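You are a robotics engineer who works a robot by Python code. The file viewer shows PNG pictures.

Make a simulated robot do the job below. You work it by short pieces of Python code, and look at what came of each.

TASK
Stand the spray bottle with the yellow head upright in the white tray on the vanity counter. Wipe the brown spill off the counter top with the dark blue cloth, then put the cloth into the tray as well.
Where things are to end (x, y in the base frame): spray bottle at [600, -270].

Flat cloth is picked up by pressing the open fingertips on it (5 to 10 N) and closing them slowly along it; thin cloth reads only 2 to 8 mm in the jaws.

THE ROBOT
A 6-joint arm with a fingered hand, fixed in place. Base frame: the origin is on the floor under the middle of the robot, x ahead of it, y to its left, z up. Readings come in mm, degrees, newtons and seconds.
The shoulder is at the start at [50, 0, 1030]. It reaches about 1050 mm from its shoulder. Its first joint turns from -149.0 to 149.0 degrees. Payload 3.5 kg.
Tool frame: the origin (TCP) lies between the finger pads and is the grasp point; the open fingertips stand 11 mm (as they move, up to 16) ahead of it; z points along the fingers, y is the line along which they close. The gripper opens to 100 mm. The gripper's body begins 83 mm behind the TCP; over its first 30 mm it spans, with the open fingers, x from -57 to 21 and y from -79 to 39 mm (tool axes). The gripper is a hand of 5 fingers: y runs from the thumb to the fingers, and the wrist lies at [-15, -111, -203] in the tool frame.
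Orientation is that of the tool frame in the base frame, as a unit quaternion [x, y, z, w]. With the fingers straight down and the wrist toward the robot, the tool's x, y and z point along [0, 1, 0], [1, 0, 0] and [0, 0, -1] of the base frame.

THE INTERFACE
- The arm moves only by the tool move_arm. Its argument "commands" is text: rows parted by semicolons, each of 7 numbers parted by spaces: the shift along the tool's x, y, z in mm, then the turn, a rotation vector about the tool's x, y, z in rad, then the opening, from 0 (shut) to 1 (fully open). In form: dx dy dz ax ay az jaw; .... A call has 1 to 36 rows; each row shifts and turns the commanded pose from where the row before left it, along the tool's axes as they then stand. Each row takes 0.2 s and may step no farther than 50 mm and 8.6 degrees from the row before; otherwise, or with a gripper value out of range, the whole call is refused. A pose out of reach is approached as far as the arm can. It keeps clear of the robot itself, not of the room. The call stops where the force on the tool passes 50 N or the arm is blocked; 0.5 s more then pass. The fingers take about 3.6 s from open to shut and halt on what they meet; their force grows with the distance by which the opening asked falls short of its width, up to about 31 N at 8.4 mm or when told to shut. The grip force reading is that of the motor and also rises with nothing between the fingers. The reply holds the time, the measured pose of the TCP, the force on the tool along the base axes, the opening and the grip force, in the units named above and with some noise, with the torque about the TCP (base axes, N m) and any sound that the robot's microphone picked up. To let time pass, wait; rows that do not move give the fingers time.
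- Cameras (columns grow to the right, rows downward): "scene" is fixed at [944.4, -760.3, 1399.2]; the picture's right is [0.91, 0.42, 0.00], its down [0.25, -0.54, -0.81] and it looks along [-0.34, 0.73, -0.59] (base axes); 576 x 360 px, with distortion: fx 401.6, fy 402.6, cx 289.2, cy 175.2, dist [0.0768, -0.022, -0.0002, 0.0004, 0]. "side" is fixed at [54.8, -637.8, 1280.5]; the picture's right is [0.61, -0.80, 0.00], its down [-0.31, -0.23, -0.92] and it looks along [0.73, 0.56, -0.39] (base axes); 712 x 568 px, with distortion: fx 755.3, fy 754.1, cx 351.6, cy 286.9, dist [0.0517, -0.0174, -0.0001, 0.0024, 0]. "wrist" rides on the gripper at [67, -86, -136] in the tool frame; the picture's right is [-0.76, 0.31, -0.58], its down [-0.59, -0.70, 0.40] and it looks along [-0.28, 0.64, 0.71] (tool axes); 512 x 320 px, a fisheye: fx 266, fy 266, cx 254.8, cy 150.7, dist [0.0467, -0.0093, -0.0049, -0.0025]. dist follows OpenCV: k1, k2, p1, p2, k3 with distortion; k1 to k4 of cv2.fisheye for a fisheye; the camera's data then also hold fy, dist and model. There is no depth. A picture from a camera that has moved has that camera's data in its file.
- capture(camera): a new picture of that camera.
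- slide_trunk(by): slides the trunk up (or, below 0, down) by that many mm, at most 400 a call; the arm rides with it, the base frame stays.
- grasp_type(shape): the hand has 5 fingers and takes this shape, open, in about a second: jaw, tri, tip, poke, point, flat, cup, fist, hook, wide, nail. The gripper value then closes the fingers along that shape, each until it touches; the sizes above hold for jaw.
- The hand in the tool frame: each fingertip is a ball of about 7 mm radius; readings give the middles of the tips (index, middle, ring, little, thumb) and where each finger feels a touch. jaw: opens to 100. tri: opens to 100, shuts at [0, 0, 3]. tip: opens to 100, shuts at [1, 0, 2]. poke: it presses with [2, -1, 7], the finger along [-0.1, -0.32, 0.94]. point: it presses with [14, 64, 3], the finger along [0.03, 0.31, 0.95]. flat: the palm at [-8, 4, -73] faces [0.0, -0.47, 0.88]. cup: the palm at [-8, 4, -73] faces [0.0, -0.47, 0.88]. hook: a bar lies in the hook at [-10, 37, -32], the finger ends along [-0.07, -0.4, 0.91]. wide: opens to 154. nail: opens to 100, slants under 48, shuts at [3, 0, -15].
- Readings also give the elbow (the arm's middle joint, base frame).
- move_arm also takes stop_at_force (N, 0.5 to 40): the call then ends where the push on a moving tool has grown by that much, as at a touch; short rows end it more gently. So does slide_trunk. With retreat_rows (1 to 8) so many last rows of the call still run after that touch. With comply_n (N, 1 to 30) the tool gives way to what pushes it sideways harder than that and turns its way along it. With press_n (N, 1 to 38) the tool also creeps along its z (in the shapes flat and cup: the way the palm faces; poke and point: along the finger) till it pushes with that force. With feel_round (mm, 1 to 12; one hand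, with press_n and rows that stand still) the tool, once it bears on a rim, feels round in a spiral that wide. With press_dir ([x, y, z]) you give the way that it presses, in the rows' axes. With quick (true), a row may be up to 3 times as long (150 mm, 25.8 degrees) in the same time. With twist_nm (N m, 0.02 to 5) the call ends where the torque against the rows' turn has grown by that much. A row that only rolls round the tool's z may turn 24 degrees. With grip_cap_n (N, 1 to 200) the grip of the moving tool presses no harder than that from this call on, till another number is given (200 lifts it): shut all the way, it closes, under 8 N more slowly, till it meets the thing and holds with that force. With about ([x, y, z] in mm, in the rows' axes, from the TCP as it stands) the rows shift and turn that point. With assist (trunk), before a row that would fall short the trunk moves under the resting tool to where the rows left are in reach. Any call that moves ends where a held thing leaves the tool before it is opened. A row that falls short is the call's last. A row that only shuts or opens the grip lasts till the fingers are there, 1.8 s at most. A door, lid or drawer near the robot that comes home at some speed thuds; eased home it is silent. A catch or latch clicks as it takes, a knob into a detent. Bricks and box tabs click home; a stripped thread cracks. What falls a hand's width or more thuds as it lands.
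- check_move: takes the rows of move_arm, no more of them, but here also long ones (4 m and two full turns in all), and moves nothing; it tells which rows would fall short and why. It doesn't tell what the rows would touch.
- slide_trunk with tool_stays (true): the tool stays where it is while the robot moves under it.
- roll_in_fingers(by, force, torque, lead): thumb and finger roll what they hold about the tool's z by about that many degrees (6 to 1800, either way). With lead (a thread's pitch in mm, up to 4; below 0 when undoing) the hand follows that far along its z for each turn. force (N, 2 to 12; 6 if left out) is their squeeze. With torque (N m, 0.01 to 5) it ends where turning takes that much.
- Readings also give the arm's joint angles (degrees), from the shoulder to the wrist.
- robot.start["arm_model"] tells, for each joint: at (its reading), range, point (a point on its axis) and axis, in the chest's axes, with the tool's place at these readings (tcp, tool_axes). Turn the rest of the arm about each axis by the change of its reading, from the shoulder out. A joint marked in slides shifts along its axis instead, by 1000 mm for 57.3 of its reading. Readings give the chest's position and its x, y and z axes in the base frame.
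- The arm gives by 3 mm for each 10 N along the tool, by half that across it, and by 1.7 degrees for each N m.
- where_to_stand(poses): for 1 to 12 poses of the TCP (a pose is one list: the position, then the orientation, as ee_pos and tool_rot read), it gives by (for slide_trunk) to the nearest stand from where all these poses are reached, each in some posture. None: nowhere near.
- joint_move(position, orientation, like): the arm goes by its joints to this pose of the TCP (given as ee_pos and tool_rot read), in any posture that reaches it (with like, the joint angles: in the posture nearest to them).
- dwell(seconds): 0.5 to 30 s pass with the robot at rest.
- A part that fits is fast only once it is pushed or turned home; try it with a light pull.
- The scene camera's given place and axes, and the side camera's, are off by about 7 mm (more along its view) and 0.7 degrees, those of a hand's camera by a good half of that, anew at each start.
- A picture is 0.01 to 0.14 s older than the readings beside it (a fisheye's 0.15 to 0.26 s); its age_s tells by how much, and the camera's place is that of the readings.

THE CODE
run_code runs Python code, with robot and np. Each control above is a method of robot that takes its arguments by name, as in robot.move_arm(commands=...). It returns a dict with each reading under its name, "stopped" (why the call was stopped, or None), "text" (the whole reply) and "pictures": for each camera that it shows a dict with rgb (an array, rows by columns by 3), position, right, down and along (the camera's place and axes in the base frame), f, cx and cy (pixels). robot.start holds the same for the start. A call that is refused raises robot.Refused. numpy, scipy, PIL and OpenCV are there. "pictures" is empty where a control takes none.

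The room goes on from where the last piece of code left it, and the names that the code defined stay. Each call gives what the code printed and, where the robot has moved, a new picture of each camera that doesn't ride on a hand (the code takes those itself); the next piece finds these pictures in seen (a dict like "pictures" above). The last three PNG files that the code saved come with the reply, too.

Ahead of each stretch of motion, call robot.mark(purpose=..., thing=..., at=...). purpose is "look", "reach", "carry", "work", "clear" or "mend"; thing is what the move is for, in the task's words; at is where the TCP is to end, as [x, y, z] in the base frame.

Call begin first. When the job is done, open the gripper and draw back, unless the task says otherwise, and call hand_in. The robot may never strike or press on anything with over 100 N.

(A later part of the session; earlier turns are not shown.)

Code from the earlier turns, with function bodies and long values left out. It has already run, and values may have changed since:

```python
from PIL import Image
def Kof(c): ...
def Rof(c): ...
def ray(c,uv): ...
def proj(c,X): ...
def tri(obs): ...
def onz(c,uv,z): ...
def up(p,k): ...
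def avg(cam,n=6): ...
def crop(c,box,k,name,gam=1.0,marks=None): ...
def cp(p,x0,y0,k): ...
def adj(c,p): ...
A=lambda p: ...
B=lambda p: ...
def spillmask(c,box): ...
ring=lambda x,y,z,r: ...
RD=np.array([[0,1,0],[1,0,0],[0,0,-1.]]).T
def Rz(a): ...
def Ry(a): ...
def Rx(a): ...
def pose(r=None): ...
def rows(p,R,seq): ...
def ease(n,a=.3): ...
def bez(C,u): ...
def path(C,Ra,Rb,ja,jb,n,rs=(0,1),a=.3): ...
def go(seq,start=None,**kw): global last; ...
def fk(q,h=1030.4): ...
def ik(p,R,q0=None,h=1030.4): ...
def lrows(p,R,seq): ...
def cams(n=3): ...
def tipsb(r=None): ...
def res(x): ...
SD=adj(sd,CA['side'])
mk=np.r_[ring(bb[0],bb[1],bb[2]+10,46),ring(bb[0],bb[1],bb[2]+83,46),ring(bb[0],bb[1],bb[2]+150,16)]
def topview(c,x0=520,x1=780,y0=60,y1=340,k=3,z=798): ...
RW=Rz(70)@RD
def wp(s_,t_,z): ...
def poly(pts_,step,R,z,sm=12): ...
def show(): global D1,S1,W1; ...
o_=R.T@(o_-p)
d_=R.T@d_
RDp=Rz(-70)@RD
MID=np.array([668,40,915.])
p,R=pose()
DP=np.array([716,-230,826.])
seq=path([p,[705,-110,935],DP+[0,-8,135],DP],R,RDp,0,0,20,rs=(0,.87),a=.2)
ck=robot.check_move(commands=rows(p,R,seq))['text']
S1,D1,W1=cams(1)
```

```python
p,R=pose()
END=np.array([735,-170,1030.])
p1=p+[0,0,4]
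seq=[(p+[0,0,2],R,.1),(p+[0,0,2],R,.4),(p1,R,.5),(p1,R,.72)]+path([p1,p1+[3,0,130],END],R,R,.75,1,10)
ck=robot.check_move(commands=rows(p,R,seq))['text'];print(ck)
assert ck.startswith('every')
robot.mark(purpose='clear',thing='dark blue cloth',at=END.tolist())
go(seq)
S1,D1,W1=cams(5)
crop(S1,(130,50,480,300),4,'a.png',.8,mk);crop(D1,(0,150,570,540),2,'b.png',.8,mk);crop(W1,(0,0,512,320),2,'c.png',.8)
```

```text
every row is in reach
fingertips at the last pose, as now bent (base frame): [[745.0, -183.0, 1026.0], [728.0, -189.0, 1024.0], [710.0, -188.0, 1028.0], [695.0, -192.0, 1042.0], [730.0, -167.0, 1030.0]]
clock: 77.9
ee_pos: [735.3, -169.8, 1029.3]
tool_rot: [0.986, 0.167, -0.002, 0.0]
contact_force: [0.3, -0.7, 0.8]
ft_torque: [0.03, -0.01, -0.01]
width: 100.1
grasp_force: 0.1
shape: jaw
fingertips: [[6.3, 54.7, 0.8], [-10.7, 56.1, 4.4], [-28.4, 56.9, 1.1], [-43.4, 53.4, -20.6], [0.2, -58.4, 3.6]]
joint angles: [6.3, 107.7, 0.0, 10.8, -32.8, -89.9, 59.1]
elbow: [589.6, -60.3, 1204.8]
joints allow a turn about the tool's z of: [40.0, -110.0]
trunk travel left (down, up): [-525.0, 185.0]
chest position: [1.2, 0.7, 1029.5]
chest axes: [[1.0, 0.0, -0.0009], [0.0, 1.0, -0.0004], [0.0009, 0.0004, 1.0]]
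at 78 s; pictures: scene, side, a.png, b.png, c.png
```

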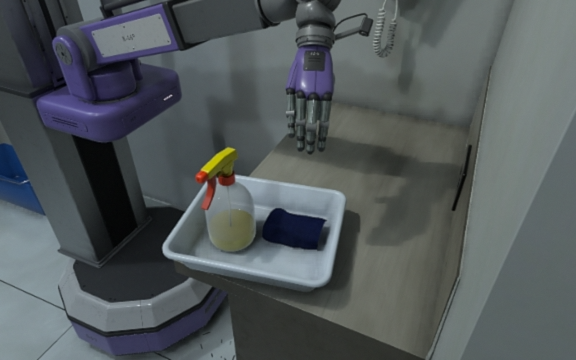

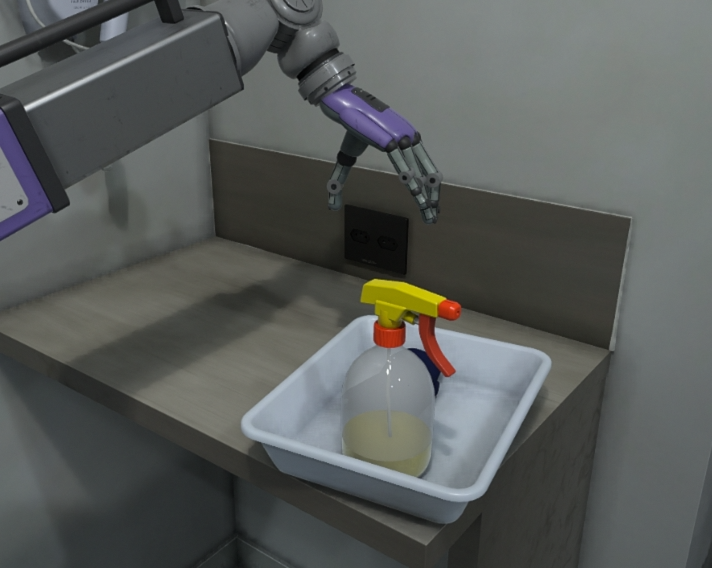

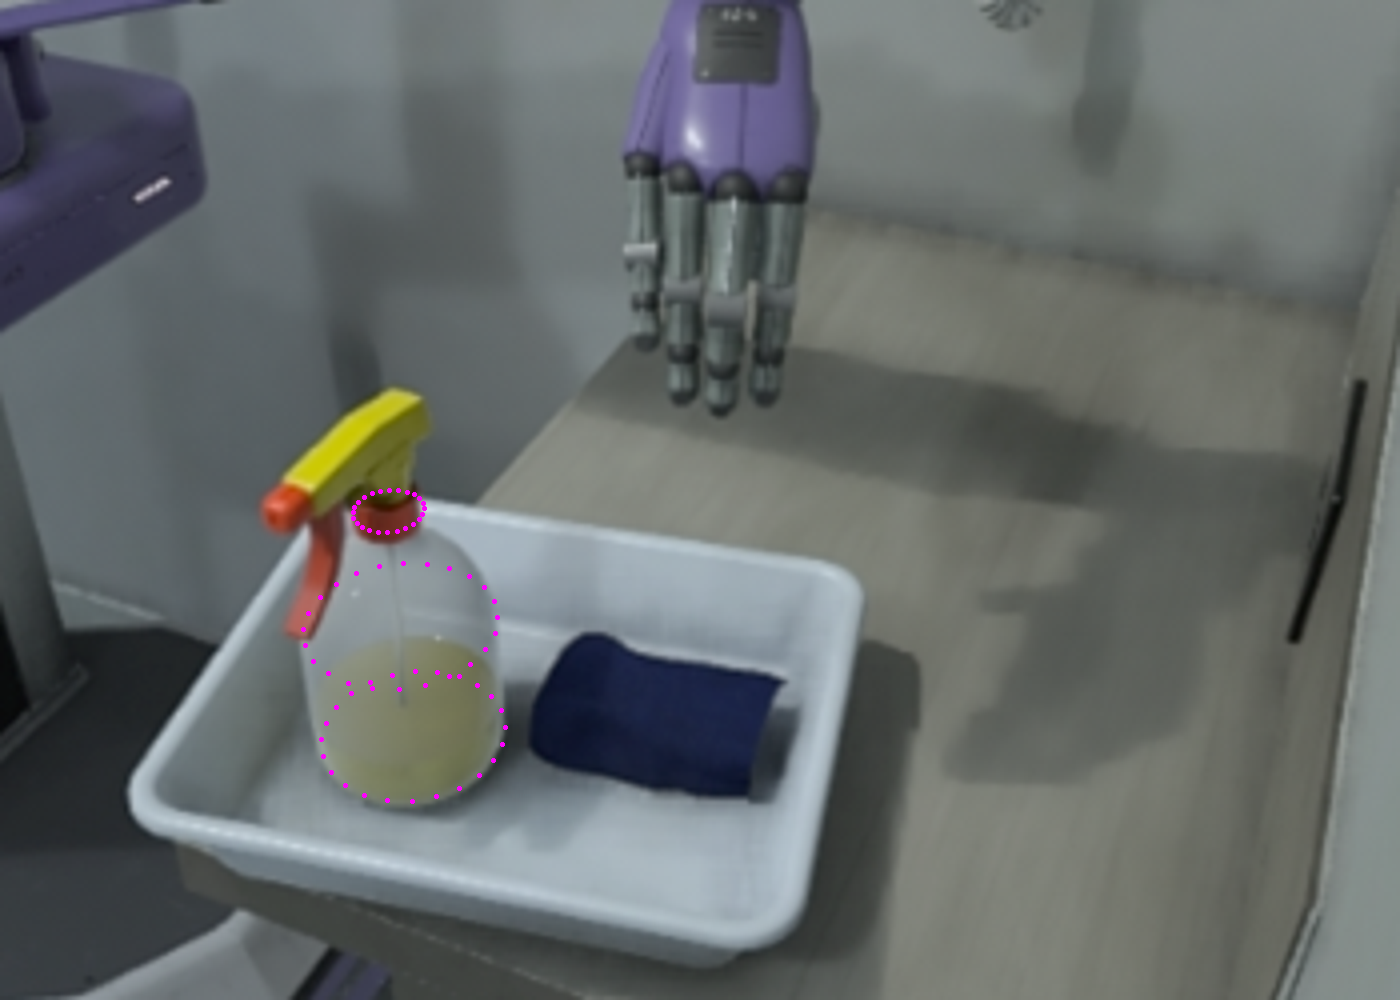

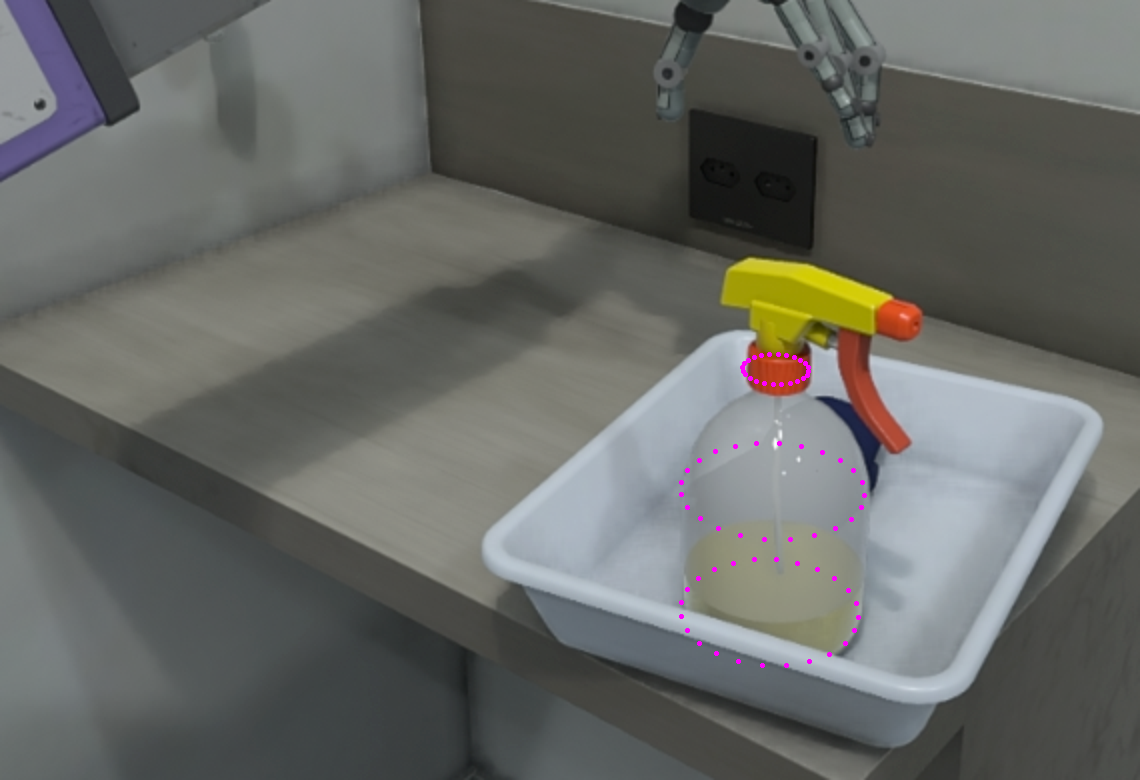

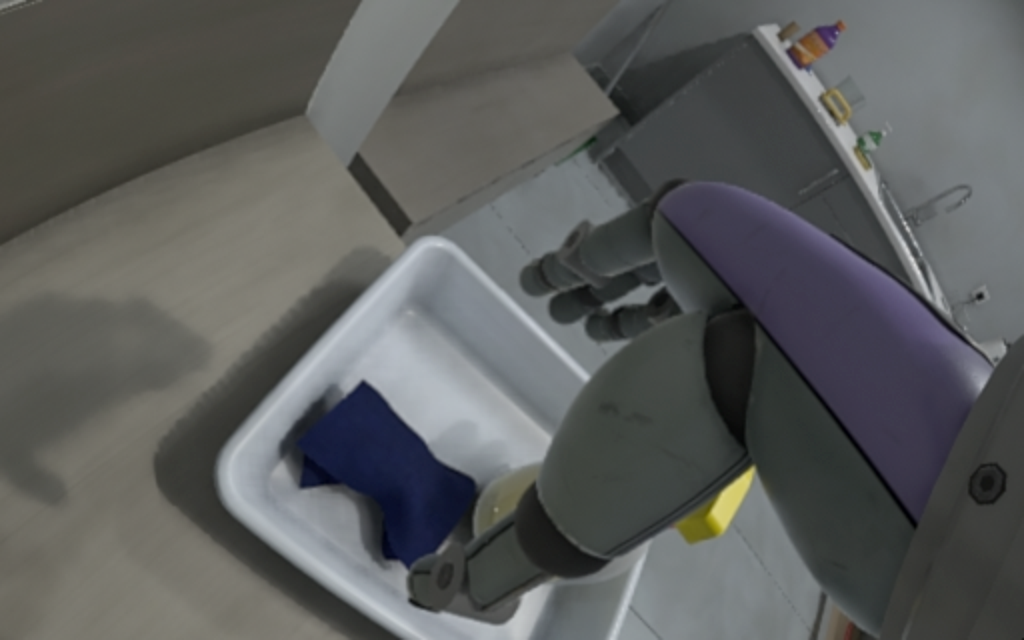

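```python
print('collar',tri([(S1,cp((387,515),130,50,4)),(D1,cp((779,368),0,150,2))]))
print('tube end',tri([(S1,cp((402,703),130,50,4)),(D1,cp((780,572),0,150,2))]))
a=np.concatenate([topview(c,k=2.5)[0] for c in (SD,D1)],1).astype(float)
Image.fromarray(np.clip((a-30)*2.2,0,255).astype(np.uint8)).save('a.png')
```

```text
collar (array([ 600.6, -272. ,  951.2]), [0.8, 0.8])
tube end (array([ 599.4, -276.2,  837.2]), [0.0, 0.0])
at 78 s; pictures: a.png
```

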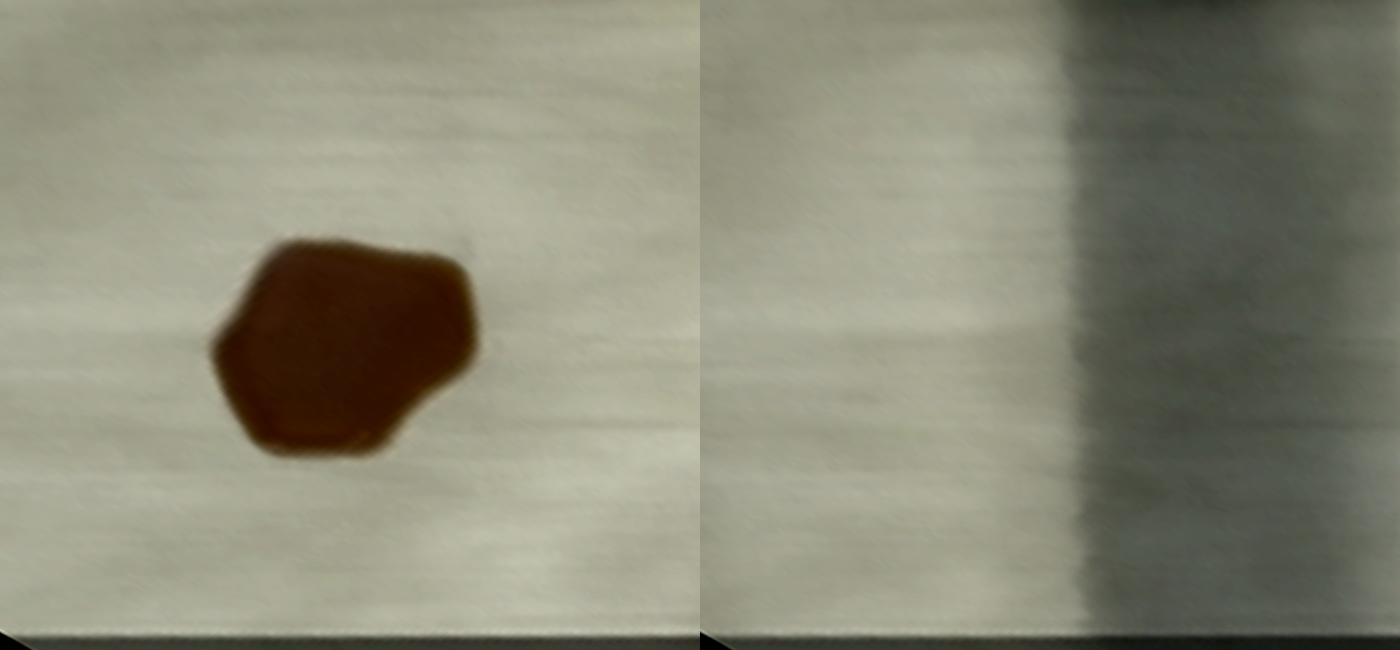

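Request:
hand_in()

```text
Handed in.
```

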